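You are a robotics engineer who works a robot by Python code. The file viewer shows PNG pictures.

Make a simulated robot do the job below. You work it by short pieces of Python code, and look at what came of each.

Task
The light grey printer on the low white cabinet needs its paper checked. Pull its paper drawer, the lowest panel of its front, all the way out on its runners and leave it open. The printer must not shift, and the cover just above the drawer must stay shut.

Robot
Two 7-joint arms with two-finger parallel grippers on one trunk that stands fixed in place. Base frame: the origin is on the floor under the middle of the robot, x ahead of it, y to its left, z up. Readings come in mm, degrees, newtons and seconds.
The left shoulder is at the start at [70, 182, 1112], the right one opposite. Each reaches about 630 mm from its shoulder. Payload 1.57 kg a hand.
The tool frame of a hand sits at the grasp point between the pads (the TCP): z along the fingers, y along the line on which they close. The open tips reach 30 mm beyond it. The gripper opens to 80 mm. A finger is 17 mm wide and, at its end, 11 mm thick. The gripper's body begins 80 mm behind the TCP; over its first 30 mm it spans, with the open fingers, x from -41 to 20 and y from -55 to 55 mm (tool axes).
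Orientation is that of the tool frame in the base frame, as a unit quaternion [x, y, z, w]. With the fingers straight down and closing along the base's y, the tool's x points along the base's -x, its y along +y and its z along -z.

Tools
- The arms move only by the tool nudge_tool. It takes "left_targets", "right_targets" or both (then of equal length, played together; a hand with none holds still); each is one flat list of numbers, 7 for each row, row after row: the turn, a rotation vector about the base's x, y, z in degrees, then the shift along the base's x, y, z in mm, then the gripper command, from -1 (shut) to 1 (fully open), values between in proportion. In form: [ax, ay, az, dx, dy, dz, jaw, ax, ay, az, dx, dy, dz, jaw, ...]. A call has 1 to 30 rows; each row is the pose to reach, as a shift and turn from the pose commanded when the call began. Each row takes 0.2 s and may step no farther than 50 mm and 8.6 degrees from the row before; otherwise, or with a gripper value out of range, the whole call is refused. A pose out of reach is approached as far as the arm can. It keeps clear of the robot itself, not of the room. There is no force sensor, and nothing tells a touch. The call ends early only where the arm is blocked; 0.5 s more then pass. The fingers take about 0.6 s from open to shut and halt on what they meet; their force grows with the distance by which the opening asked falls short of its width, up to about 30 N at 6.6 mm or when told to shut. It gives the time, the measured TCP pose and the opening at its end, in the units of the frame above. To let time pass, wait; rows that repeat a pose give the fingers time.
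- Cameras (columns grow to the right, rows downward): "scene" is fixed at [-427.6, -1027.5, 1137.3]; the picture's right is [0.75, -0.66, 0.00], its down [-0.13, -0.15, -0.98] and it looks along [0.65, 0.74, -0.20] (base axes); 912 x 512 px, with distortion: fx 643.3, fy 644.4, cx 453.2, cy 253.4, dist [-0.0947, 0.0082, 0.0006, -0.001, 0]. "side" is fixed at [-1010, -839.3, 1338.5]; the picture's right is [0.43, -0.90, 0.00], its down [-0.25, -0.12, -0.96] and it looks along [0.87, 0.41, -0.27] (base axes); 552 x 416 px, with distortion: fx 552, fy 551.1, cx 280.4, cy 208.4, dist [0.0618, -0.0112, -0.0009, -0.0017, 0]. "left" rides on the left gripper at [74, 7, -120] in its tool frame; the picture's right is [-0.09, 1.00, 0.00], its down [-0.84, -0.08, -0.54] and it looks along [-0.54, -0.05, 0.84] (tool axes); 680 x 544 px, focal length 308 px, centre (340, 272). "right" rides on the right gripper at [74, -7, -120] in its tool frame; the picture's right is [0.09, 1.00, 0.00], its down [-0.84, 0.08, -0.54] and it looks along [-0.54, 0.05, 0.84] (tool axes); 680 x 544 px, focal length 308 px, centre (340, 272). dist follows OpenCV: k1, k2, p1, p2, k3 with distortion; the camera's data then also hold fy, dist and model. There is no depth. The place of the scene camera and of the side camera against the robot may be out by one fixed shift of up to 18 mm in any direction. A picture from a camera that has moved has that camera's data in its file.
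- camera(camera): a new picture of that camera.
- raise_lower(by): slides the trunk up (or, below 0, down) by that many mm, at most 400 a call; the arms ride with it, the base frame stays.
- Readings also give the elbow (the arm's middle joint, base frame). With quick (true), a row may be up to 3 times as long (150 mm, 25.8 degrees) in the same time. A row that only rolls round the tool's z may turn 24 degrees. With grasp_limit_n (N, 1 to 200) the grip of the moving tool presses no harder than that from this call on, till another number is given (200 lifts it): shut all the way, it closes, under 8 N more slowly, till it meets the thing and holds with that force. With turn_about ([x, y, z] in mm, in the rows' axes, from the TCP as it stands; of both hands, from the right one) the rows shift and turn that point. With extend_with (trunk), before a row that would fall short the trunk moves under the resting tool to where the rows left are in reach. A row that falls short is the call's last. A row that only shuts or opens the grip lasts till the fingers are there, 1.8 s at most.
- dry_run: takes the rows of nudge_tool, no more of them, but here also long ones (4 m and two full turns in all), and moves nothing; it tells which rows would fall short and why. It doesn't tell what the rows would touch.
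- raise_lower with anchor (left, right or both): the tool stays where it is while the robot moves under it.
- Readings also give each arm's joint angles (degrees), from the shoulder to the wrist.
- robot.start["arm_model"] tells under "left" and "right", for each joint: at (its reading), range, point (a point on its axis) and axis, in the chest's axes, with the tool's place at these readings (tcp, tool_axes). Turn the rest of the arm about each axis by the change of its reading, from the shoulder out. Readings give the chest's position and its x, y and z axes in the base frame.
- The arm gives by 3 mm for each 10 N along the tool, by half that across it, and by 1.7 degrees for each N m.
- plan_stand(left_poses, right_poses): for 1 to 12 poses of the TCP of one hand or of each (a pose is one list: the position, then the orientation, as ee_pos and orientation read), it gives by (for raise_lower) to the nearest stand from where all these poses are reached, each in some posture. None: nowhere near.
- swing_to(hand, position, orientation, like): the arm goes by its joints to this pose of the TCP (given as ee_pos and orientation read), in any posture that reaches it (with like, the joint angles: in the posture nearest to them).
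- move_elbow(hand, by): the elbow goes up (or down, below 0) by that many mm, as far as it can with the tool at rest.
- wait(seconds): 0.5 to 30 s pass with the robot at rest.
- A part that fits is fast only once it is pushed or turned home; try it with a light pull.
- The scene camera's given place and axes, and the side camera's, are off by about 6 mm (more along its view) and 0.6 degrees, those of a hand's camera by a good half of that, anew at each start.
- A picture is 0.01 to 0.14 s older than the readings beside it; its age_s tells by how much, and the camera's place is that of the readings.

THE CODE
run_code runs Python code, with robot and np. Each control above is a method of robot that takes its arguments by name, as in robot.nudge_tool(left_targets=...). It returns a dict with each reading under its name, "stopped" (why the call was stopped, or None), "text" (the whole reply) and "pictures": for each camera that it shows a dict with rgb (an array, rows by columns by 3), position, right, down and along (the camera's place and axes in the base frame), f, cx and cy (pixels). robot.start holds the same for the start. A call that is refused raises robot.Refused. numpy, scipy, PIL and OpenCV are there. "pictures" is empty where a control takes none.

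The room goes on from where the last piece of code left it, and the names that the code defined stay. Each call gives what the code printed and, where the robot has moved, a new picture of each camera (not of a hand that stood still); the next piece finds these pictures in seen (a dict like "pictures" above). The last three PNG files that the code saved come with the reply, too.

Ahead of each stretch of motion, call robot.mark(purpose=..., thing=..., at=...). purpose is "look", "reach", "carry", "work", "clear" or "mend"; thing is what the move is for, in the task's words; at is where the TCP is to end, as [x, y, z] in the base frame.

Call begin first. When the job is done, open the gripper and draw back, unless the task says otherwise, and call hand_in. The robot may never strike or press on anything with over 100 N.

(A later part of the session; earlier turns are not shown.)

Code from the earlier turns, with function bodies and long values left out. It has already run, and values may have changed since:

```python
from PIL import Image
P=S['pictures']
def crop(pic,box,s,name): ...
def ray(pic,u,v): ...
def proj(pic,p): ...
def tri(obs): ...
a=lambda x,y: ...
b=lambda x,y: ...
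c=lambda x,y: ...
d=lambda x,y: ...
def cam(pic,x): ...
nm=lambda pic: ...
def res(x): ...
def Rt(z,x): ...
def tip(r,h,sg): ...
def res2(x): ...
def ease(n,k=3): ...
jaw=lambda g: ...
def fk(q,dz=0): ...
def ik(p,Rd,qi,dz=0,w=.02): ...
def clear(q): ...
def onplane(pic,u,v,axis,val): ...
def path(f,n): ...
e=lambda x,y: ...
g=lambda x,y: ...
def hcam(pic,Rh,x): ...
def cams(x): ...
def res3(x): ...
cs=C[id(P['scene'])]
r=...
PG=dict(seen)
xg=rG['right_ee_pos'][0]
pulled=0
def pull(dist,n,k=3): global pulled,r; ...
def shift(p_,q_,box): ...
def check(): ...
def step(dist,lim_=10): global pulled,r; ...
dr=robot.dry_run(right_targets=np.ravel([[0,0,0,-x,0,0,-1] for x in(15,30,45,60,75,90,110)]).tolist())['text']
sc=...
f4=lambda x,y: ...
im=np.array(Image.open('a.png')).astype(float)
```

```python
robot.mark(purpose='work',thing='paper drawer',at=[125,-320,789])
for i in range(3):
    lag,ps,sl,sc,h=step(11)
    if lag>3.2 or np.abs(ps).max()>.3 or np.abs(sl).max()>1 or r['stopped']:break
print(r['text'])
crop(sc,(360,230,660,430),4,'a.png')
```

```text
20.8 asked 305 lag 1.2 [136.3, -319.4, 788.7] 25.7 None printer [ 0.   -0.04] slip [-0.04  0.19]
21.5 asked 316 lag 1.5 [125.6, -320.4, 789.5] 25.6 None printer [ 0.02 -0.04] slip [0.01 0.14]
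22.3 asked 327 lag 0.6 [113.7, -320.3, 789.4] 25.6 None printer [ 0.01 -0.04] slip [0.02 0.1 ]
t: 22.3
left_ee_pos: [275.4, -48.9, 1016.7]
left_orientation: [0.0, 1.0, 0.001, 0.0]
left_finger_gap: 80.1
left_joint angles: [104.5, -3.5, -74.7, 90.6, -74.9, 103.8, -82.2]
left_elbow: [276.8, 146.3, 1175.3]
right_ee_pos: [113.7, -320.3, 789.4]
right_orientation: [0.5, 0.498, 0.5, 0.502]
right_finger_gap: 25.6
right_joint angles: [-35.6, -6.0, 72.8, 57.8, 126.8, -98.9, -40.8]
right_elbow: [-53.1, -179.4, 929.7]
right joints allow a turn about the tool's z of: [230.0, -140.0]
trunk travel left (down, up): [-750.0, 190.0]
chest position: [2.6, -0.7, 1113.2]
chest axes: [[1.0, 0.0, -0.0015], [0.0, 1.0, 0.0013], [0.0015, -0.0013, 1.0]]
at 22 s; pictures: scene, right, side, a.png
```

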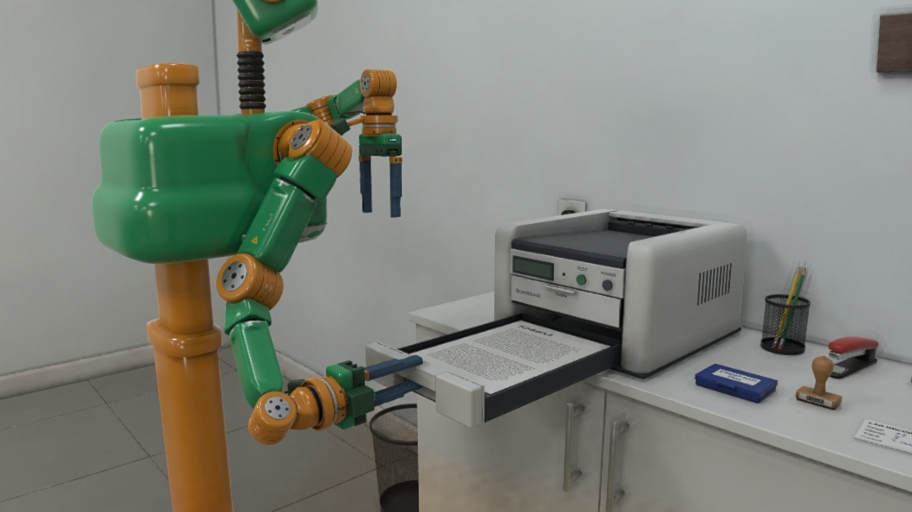

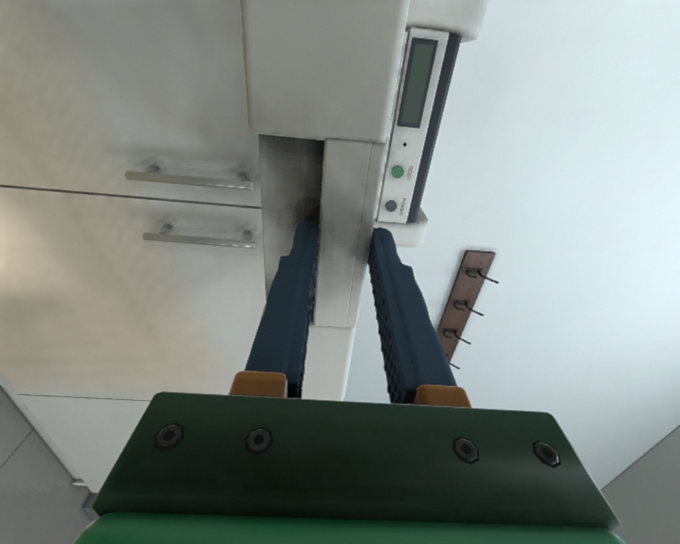

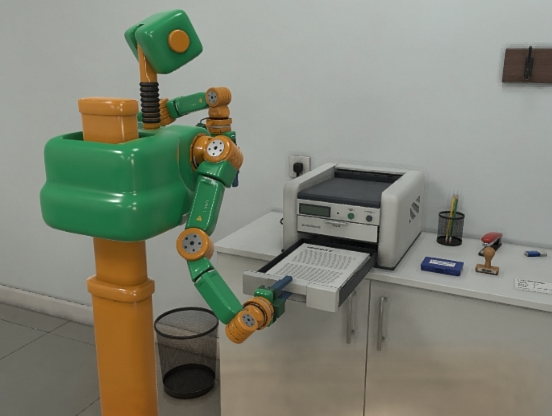

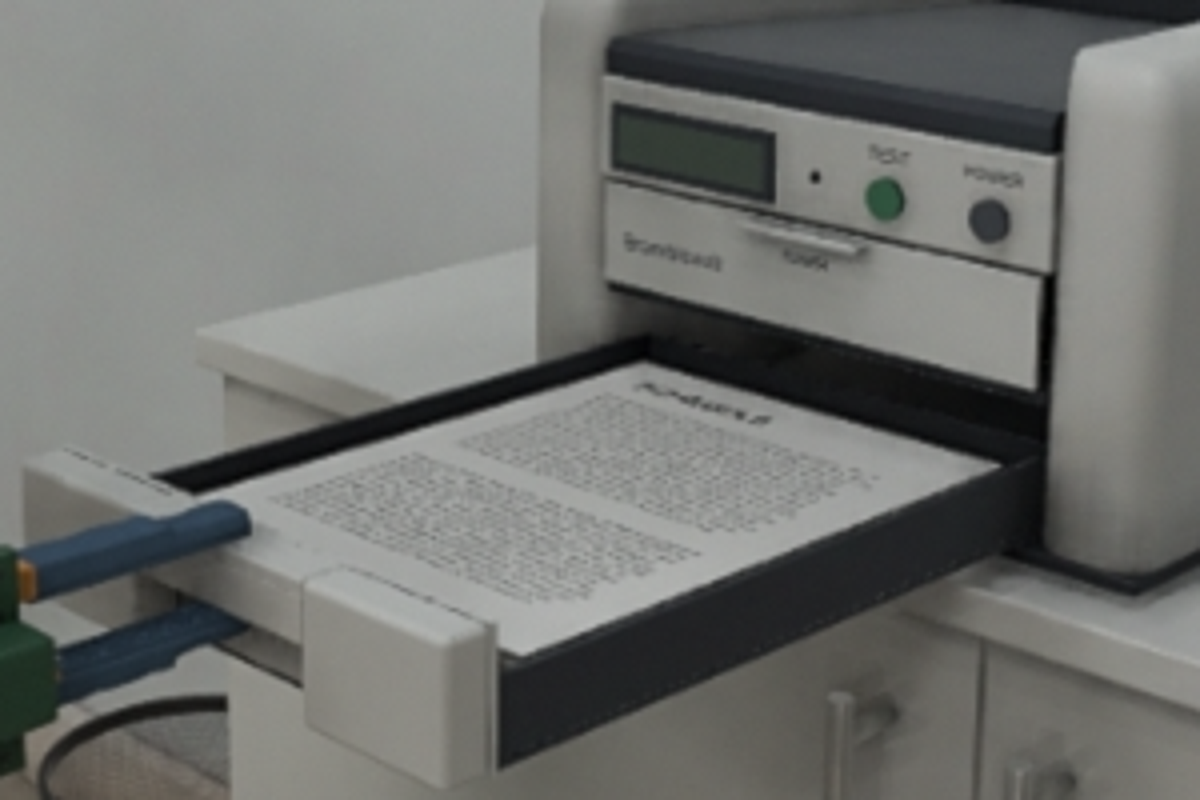

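```python
f4=lambda x,y:(360+x/4-.5,230+y/4-.5)
print('back-left top',onplane(cs,*f4(650,337),1,-205).round(),'back-right',onplane(cs,*f4(1040,450),1,-440).round(), 'front corner',onplane(cs,*f4(449,640),1,-444).round())
robot.mark(purpose='work',thing='paper drawer',at=[104,-320,789])
lag,ps,sl,sc,h=step(10)
print(r['text'])
crop(sc,(360,230,660,430),4,'a.png')
```

```text
back-left top [ 499. -205.  781.] back-right [ 489. -440.  783.] front corner [ 136. -444.  801.]
23.0 asked 337 lag 2.9 [106.0, -319.6, 788.6] 25.7 None printer [ 0.01 -0.01] slip [0.04 0.14]
t: 23.0
left_ee_pos: [275.4, -48.9, 1016.7]
left_orientation: [0.0, 1.0, 0.001, 0.0]
left_finger_gap: 80.1
left_joint angles: [104.5, -3.5, -74.7, 90.5, -74.9, 103.8, -82.2]
left_elbow: [276.8, 146.3, 1175.3]
right_ee_pos: [106.0, -319.6, 788.6]
right_orientation: [0.5, 0.498, 0.5, 0.502]
right_finger_gap: 25.7
right_joint angles: [-36.3, -4.8, 73.2, 54.6, 127.1, -101.1, -42.0]
right_elbow: [-55.1, -183.4, 932.8]
right joints allow a turn about the tool's z of: [230.0, -130.0]
trunk travel left (down, up): [-750.0, 190.0]
chest position: [2.7, -0.5, 1113.2]
chest axes: [[1.0, 0.0001, -0.0016], [-0.0001, 1.0, 0.0011], [0.0016, -0.0011, 1.0]]
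at 23 s; pictures: scene, right, side, a.png
```

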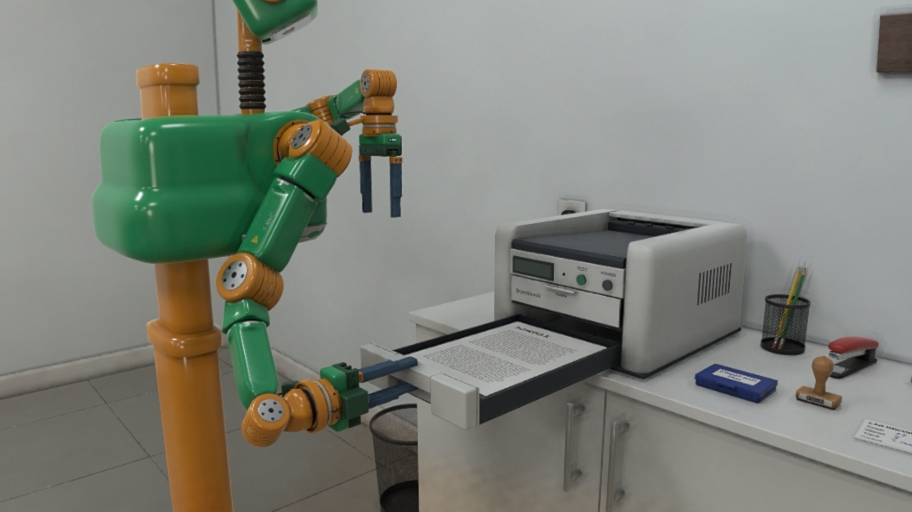

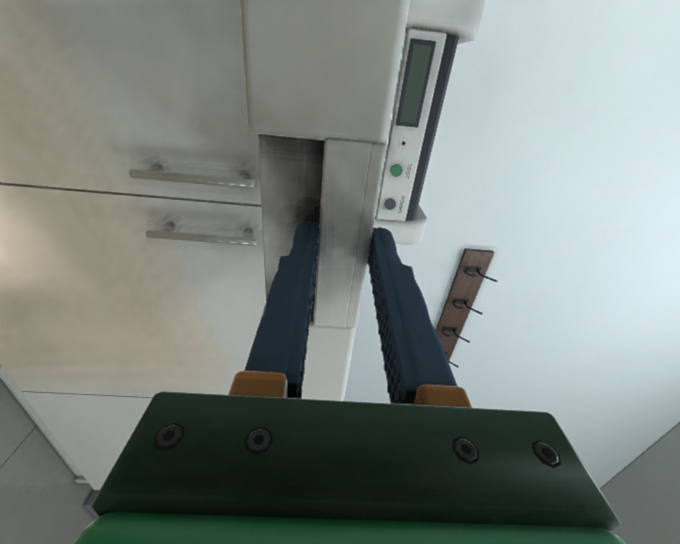

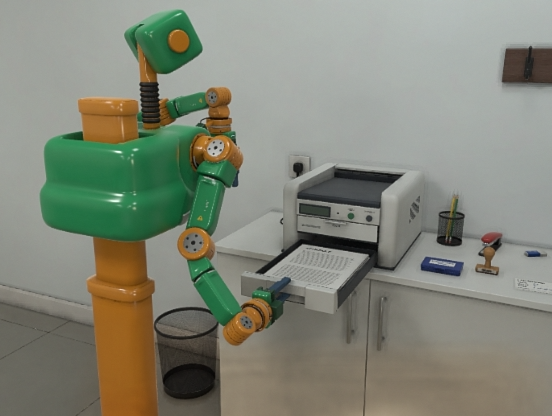

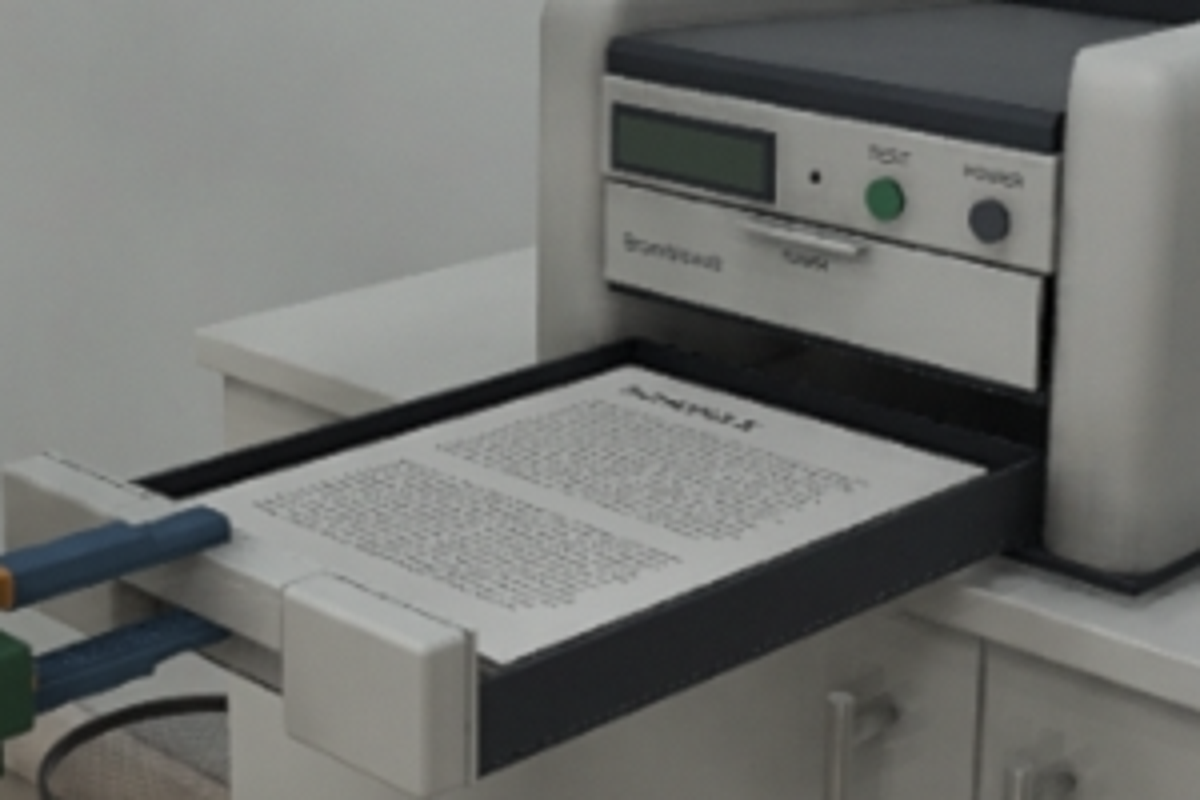

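```python
sc_prev=sc
print(robot.dry_run(right_targets=np.ravel([[0,0,0,-x,0,0,-1] for x in(10,20,30,40,50,60)]).tolist())['text'])
robot.mark(purpose='work',thing='paper drawer',at=[97,-320,789])
lag,ps,sl,sc,h=step(8)
print('drawer px',shift(sc_prev,sc,(428,378,486,428)),'8 mm would be',(proj(cs,[113,-444,801])-proj(cs,[121,-444,801])).round(2))
crop(sc,(350,230,650,430),4,'a.png')
```

```text
every row is in reach
23.9 asked 345 lag 4.9 [100.0, -320.1, 789.6] 25.7 None printer [ 0.01 -0.05] slip [ 0.42 -1.67]
drawer px (array([-0.18,  0.04]), 0.999) 8 mm would be [[-4.46  1.67]]
at 24 s; pictures: scene, right, side, a.png
```

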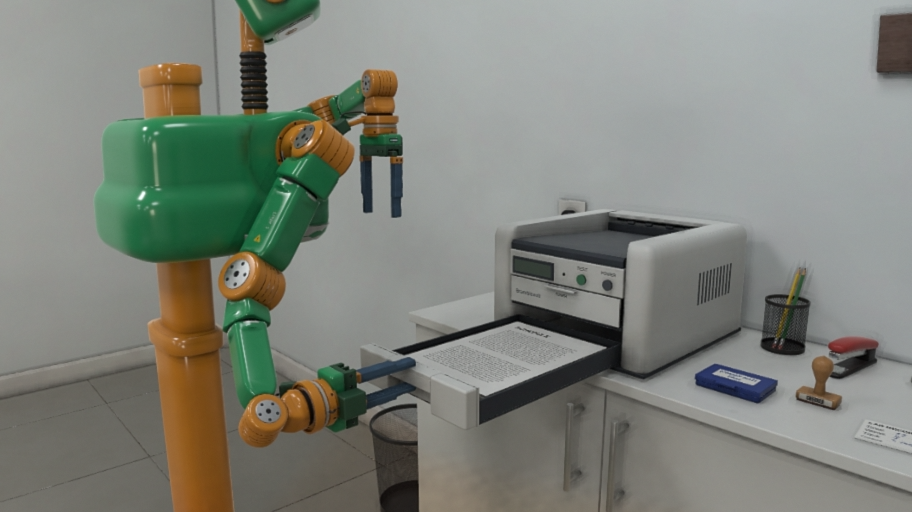

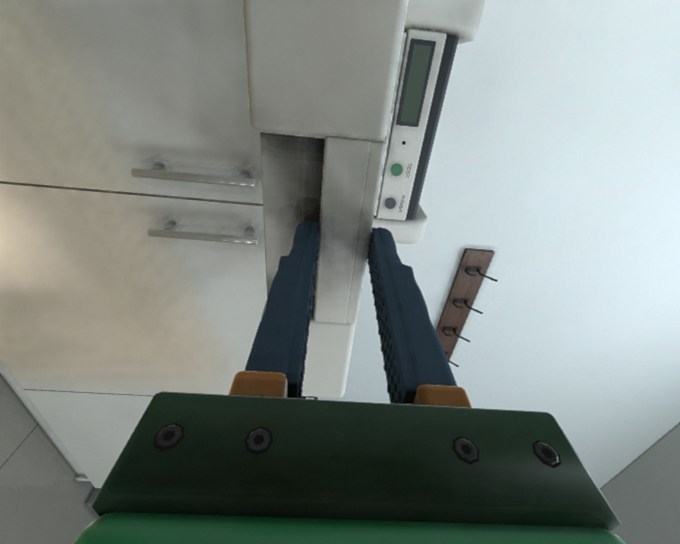

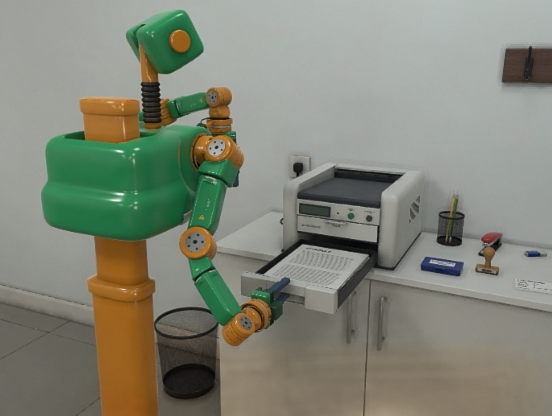

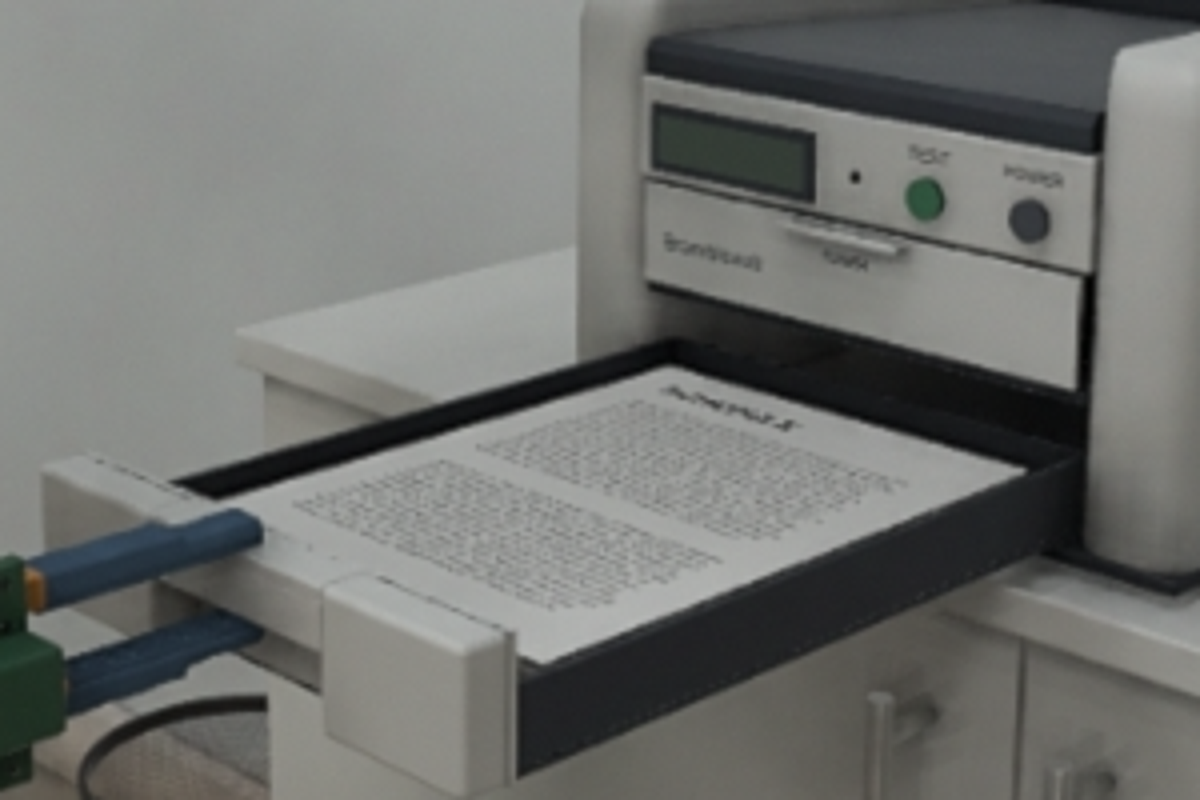

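```python
sc_stop=sc
rows=[[0,0,0,0,0,0,jaw(46)],
[0,0,0,-10,0,0,jaw(50)],
[0,0,0,-28,0,0,jaw(58)],
[0,3,0,-46,-4,3,jaw(68)],
[0,8,0,-62,-12,9,1],
[0,13,0,-75,-21,16,1],
[0,17,0,-83,-27,21,1],
[0,18,0,-86,-30,23,1]]
dr=robot.dry_run(right_targets=np.ravel(rows).tolist())['text'];print(dr)
if 'every row' in dr:
    robot.mark(purpose='clear',thing='paper drawer',at=[11,-350,812])
    r=robot.nudge_tool(right_targets=np.ravel(rows).tolist());print(r['text'])
    sc=robot.camera(camera='scene')['pictures']['scene']
    print('drawer px',shift(sc_stop,sc,(428,378,486,428)),'printer',shift(P['scene'],sc,(690,255,750,340)),'cover',shift(P['scene'],sc,(512,280,590,300)))
    crop(sc,(280,190,780,460),2.5,'a.png')
```

```text
every row is in reach
t: 26.6
left_ee_pos: [273.3, -49.8, 1015.7]
left_orientation: [0.0, 1.0, 0.001, 0.0]
left_finger_gap: 80.1
left_joint angles: [104.4, -3.4, -74.7, 90.6, -74.9, 103.8, -82.2]
left_elbow: [277.1, 143.5, 1173.6]
right_ee_pos: [8.8, -349.3, 811.1]
right_orientation: [0.575, 0.569, 0.415, 0.416]
right_finger_gap: 79.9
right_joint angles: [-53.9, -2.4, 78.3, 58.6, 125.8, -100.4, -33.8]
right_elbow: [-104.0, -194.5, 982.9]
right joints allow a turn about the tool's z of: [210.0, -140.0]
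trunk travel left (down, up): [-750.0, 190.0]
chest position: [-0.2, -1.1, 1112.5]
chest axes: [[1.0, 0.0, -0.0001], [0.0, 1.0, 0.0015], [0.0001, -0.0015, 1.0]]
drawer px (array([ 0.24, -0.02]), 0.986) printer (array([-0.01, -0.01]), 0.998) cover (array([0.12, 0.09]), 0.974)
at 27 s; pictures: scene, right, side, a.png
```

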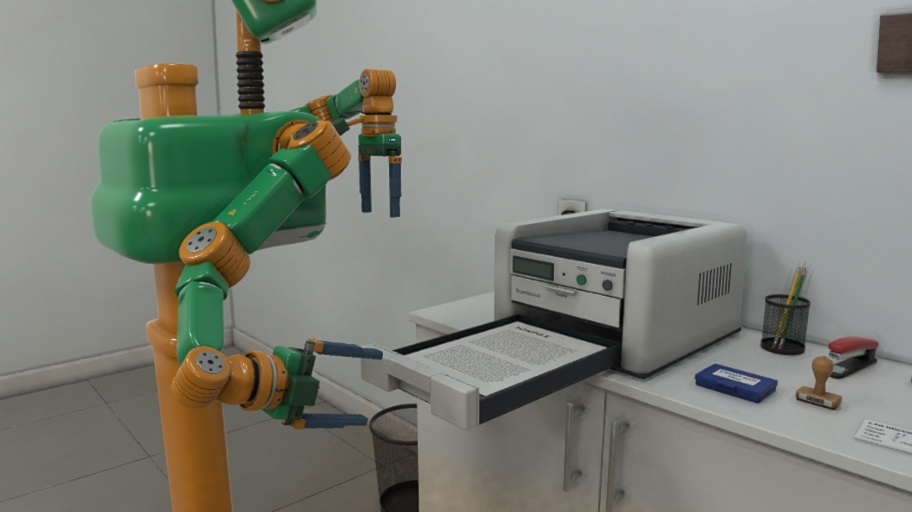

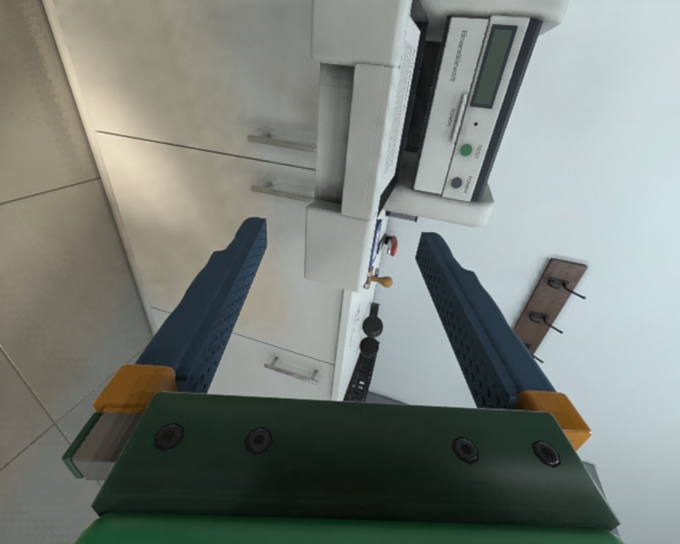

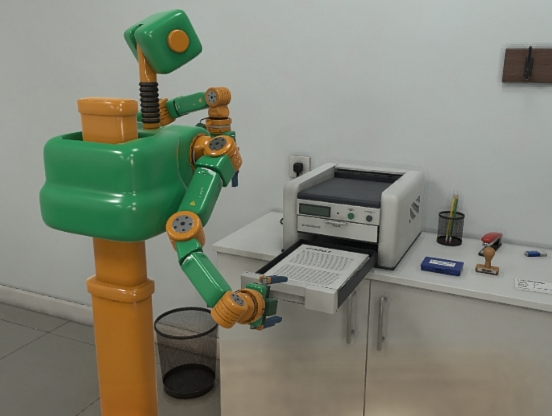

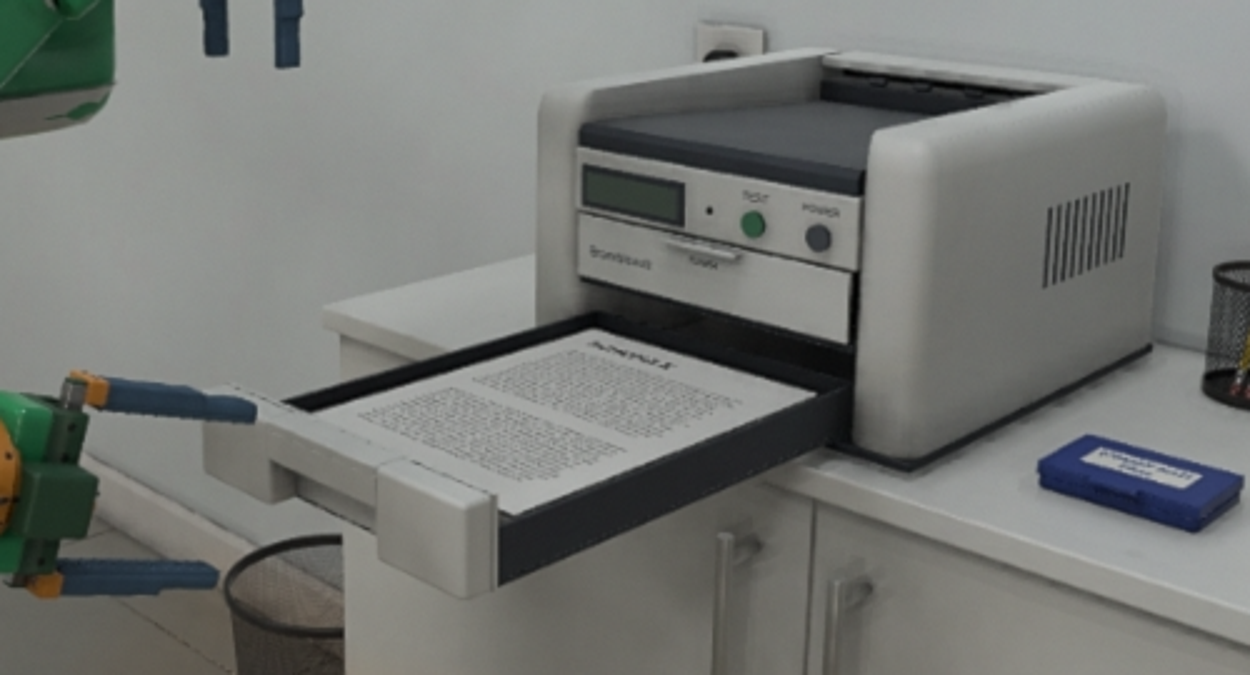

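Request:
hand_in()

```text
Handed in.
```

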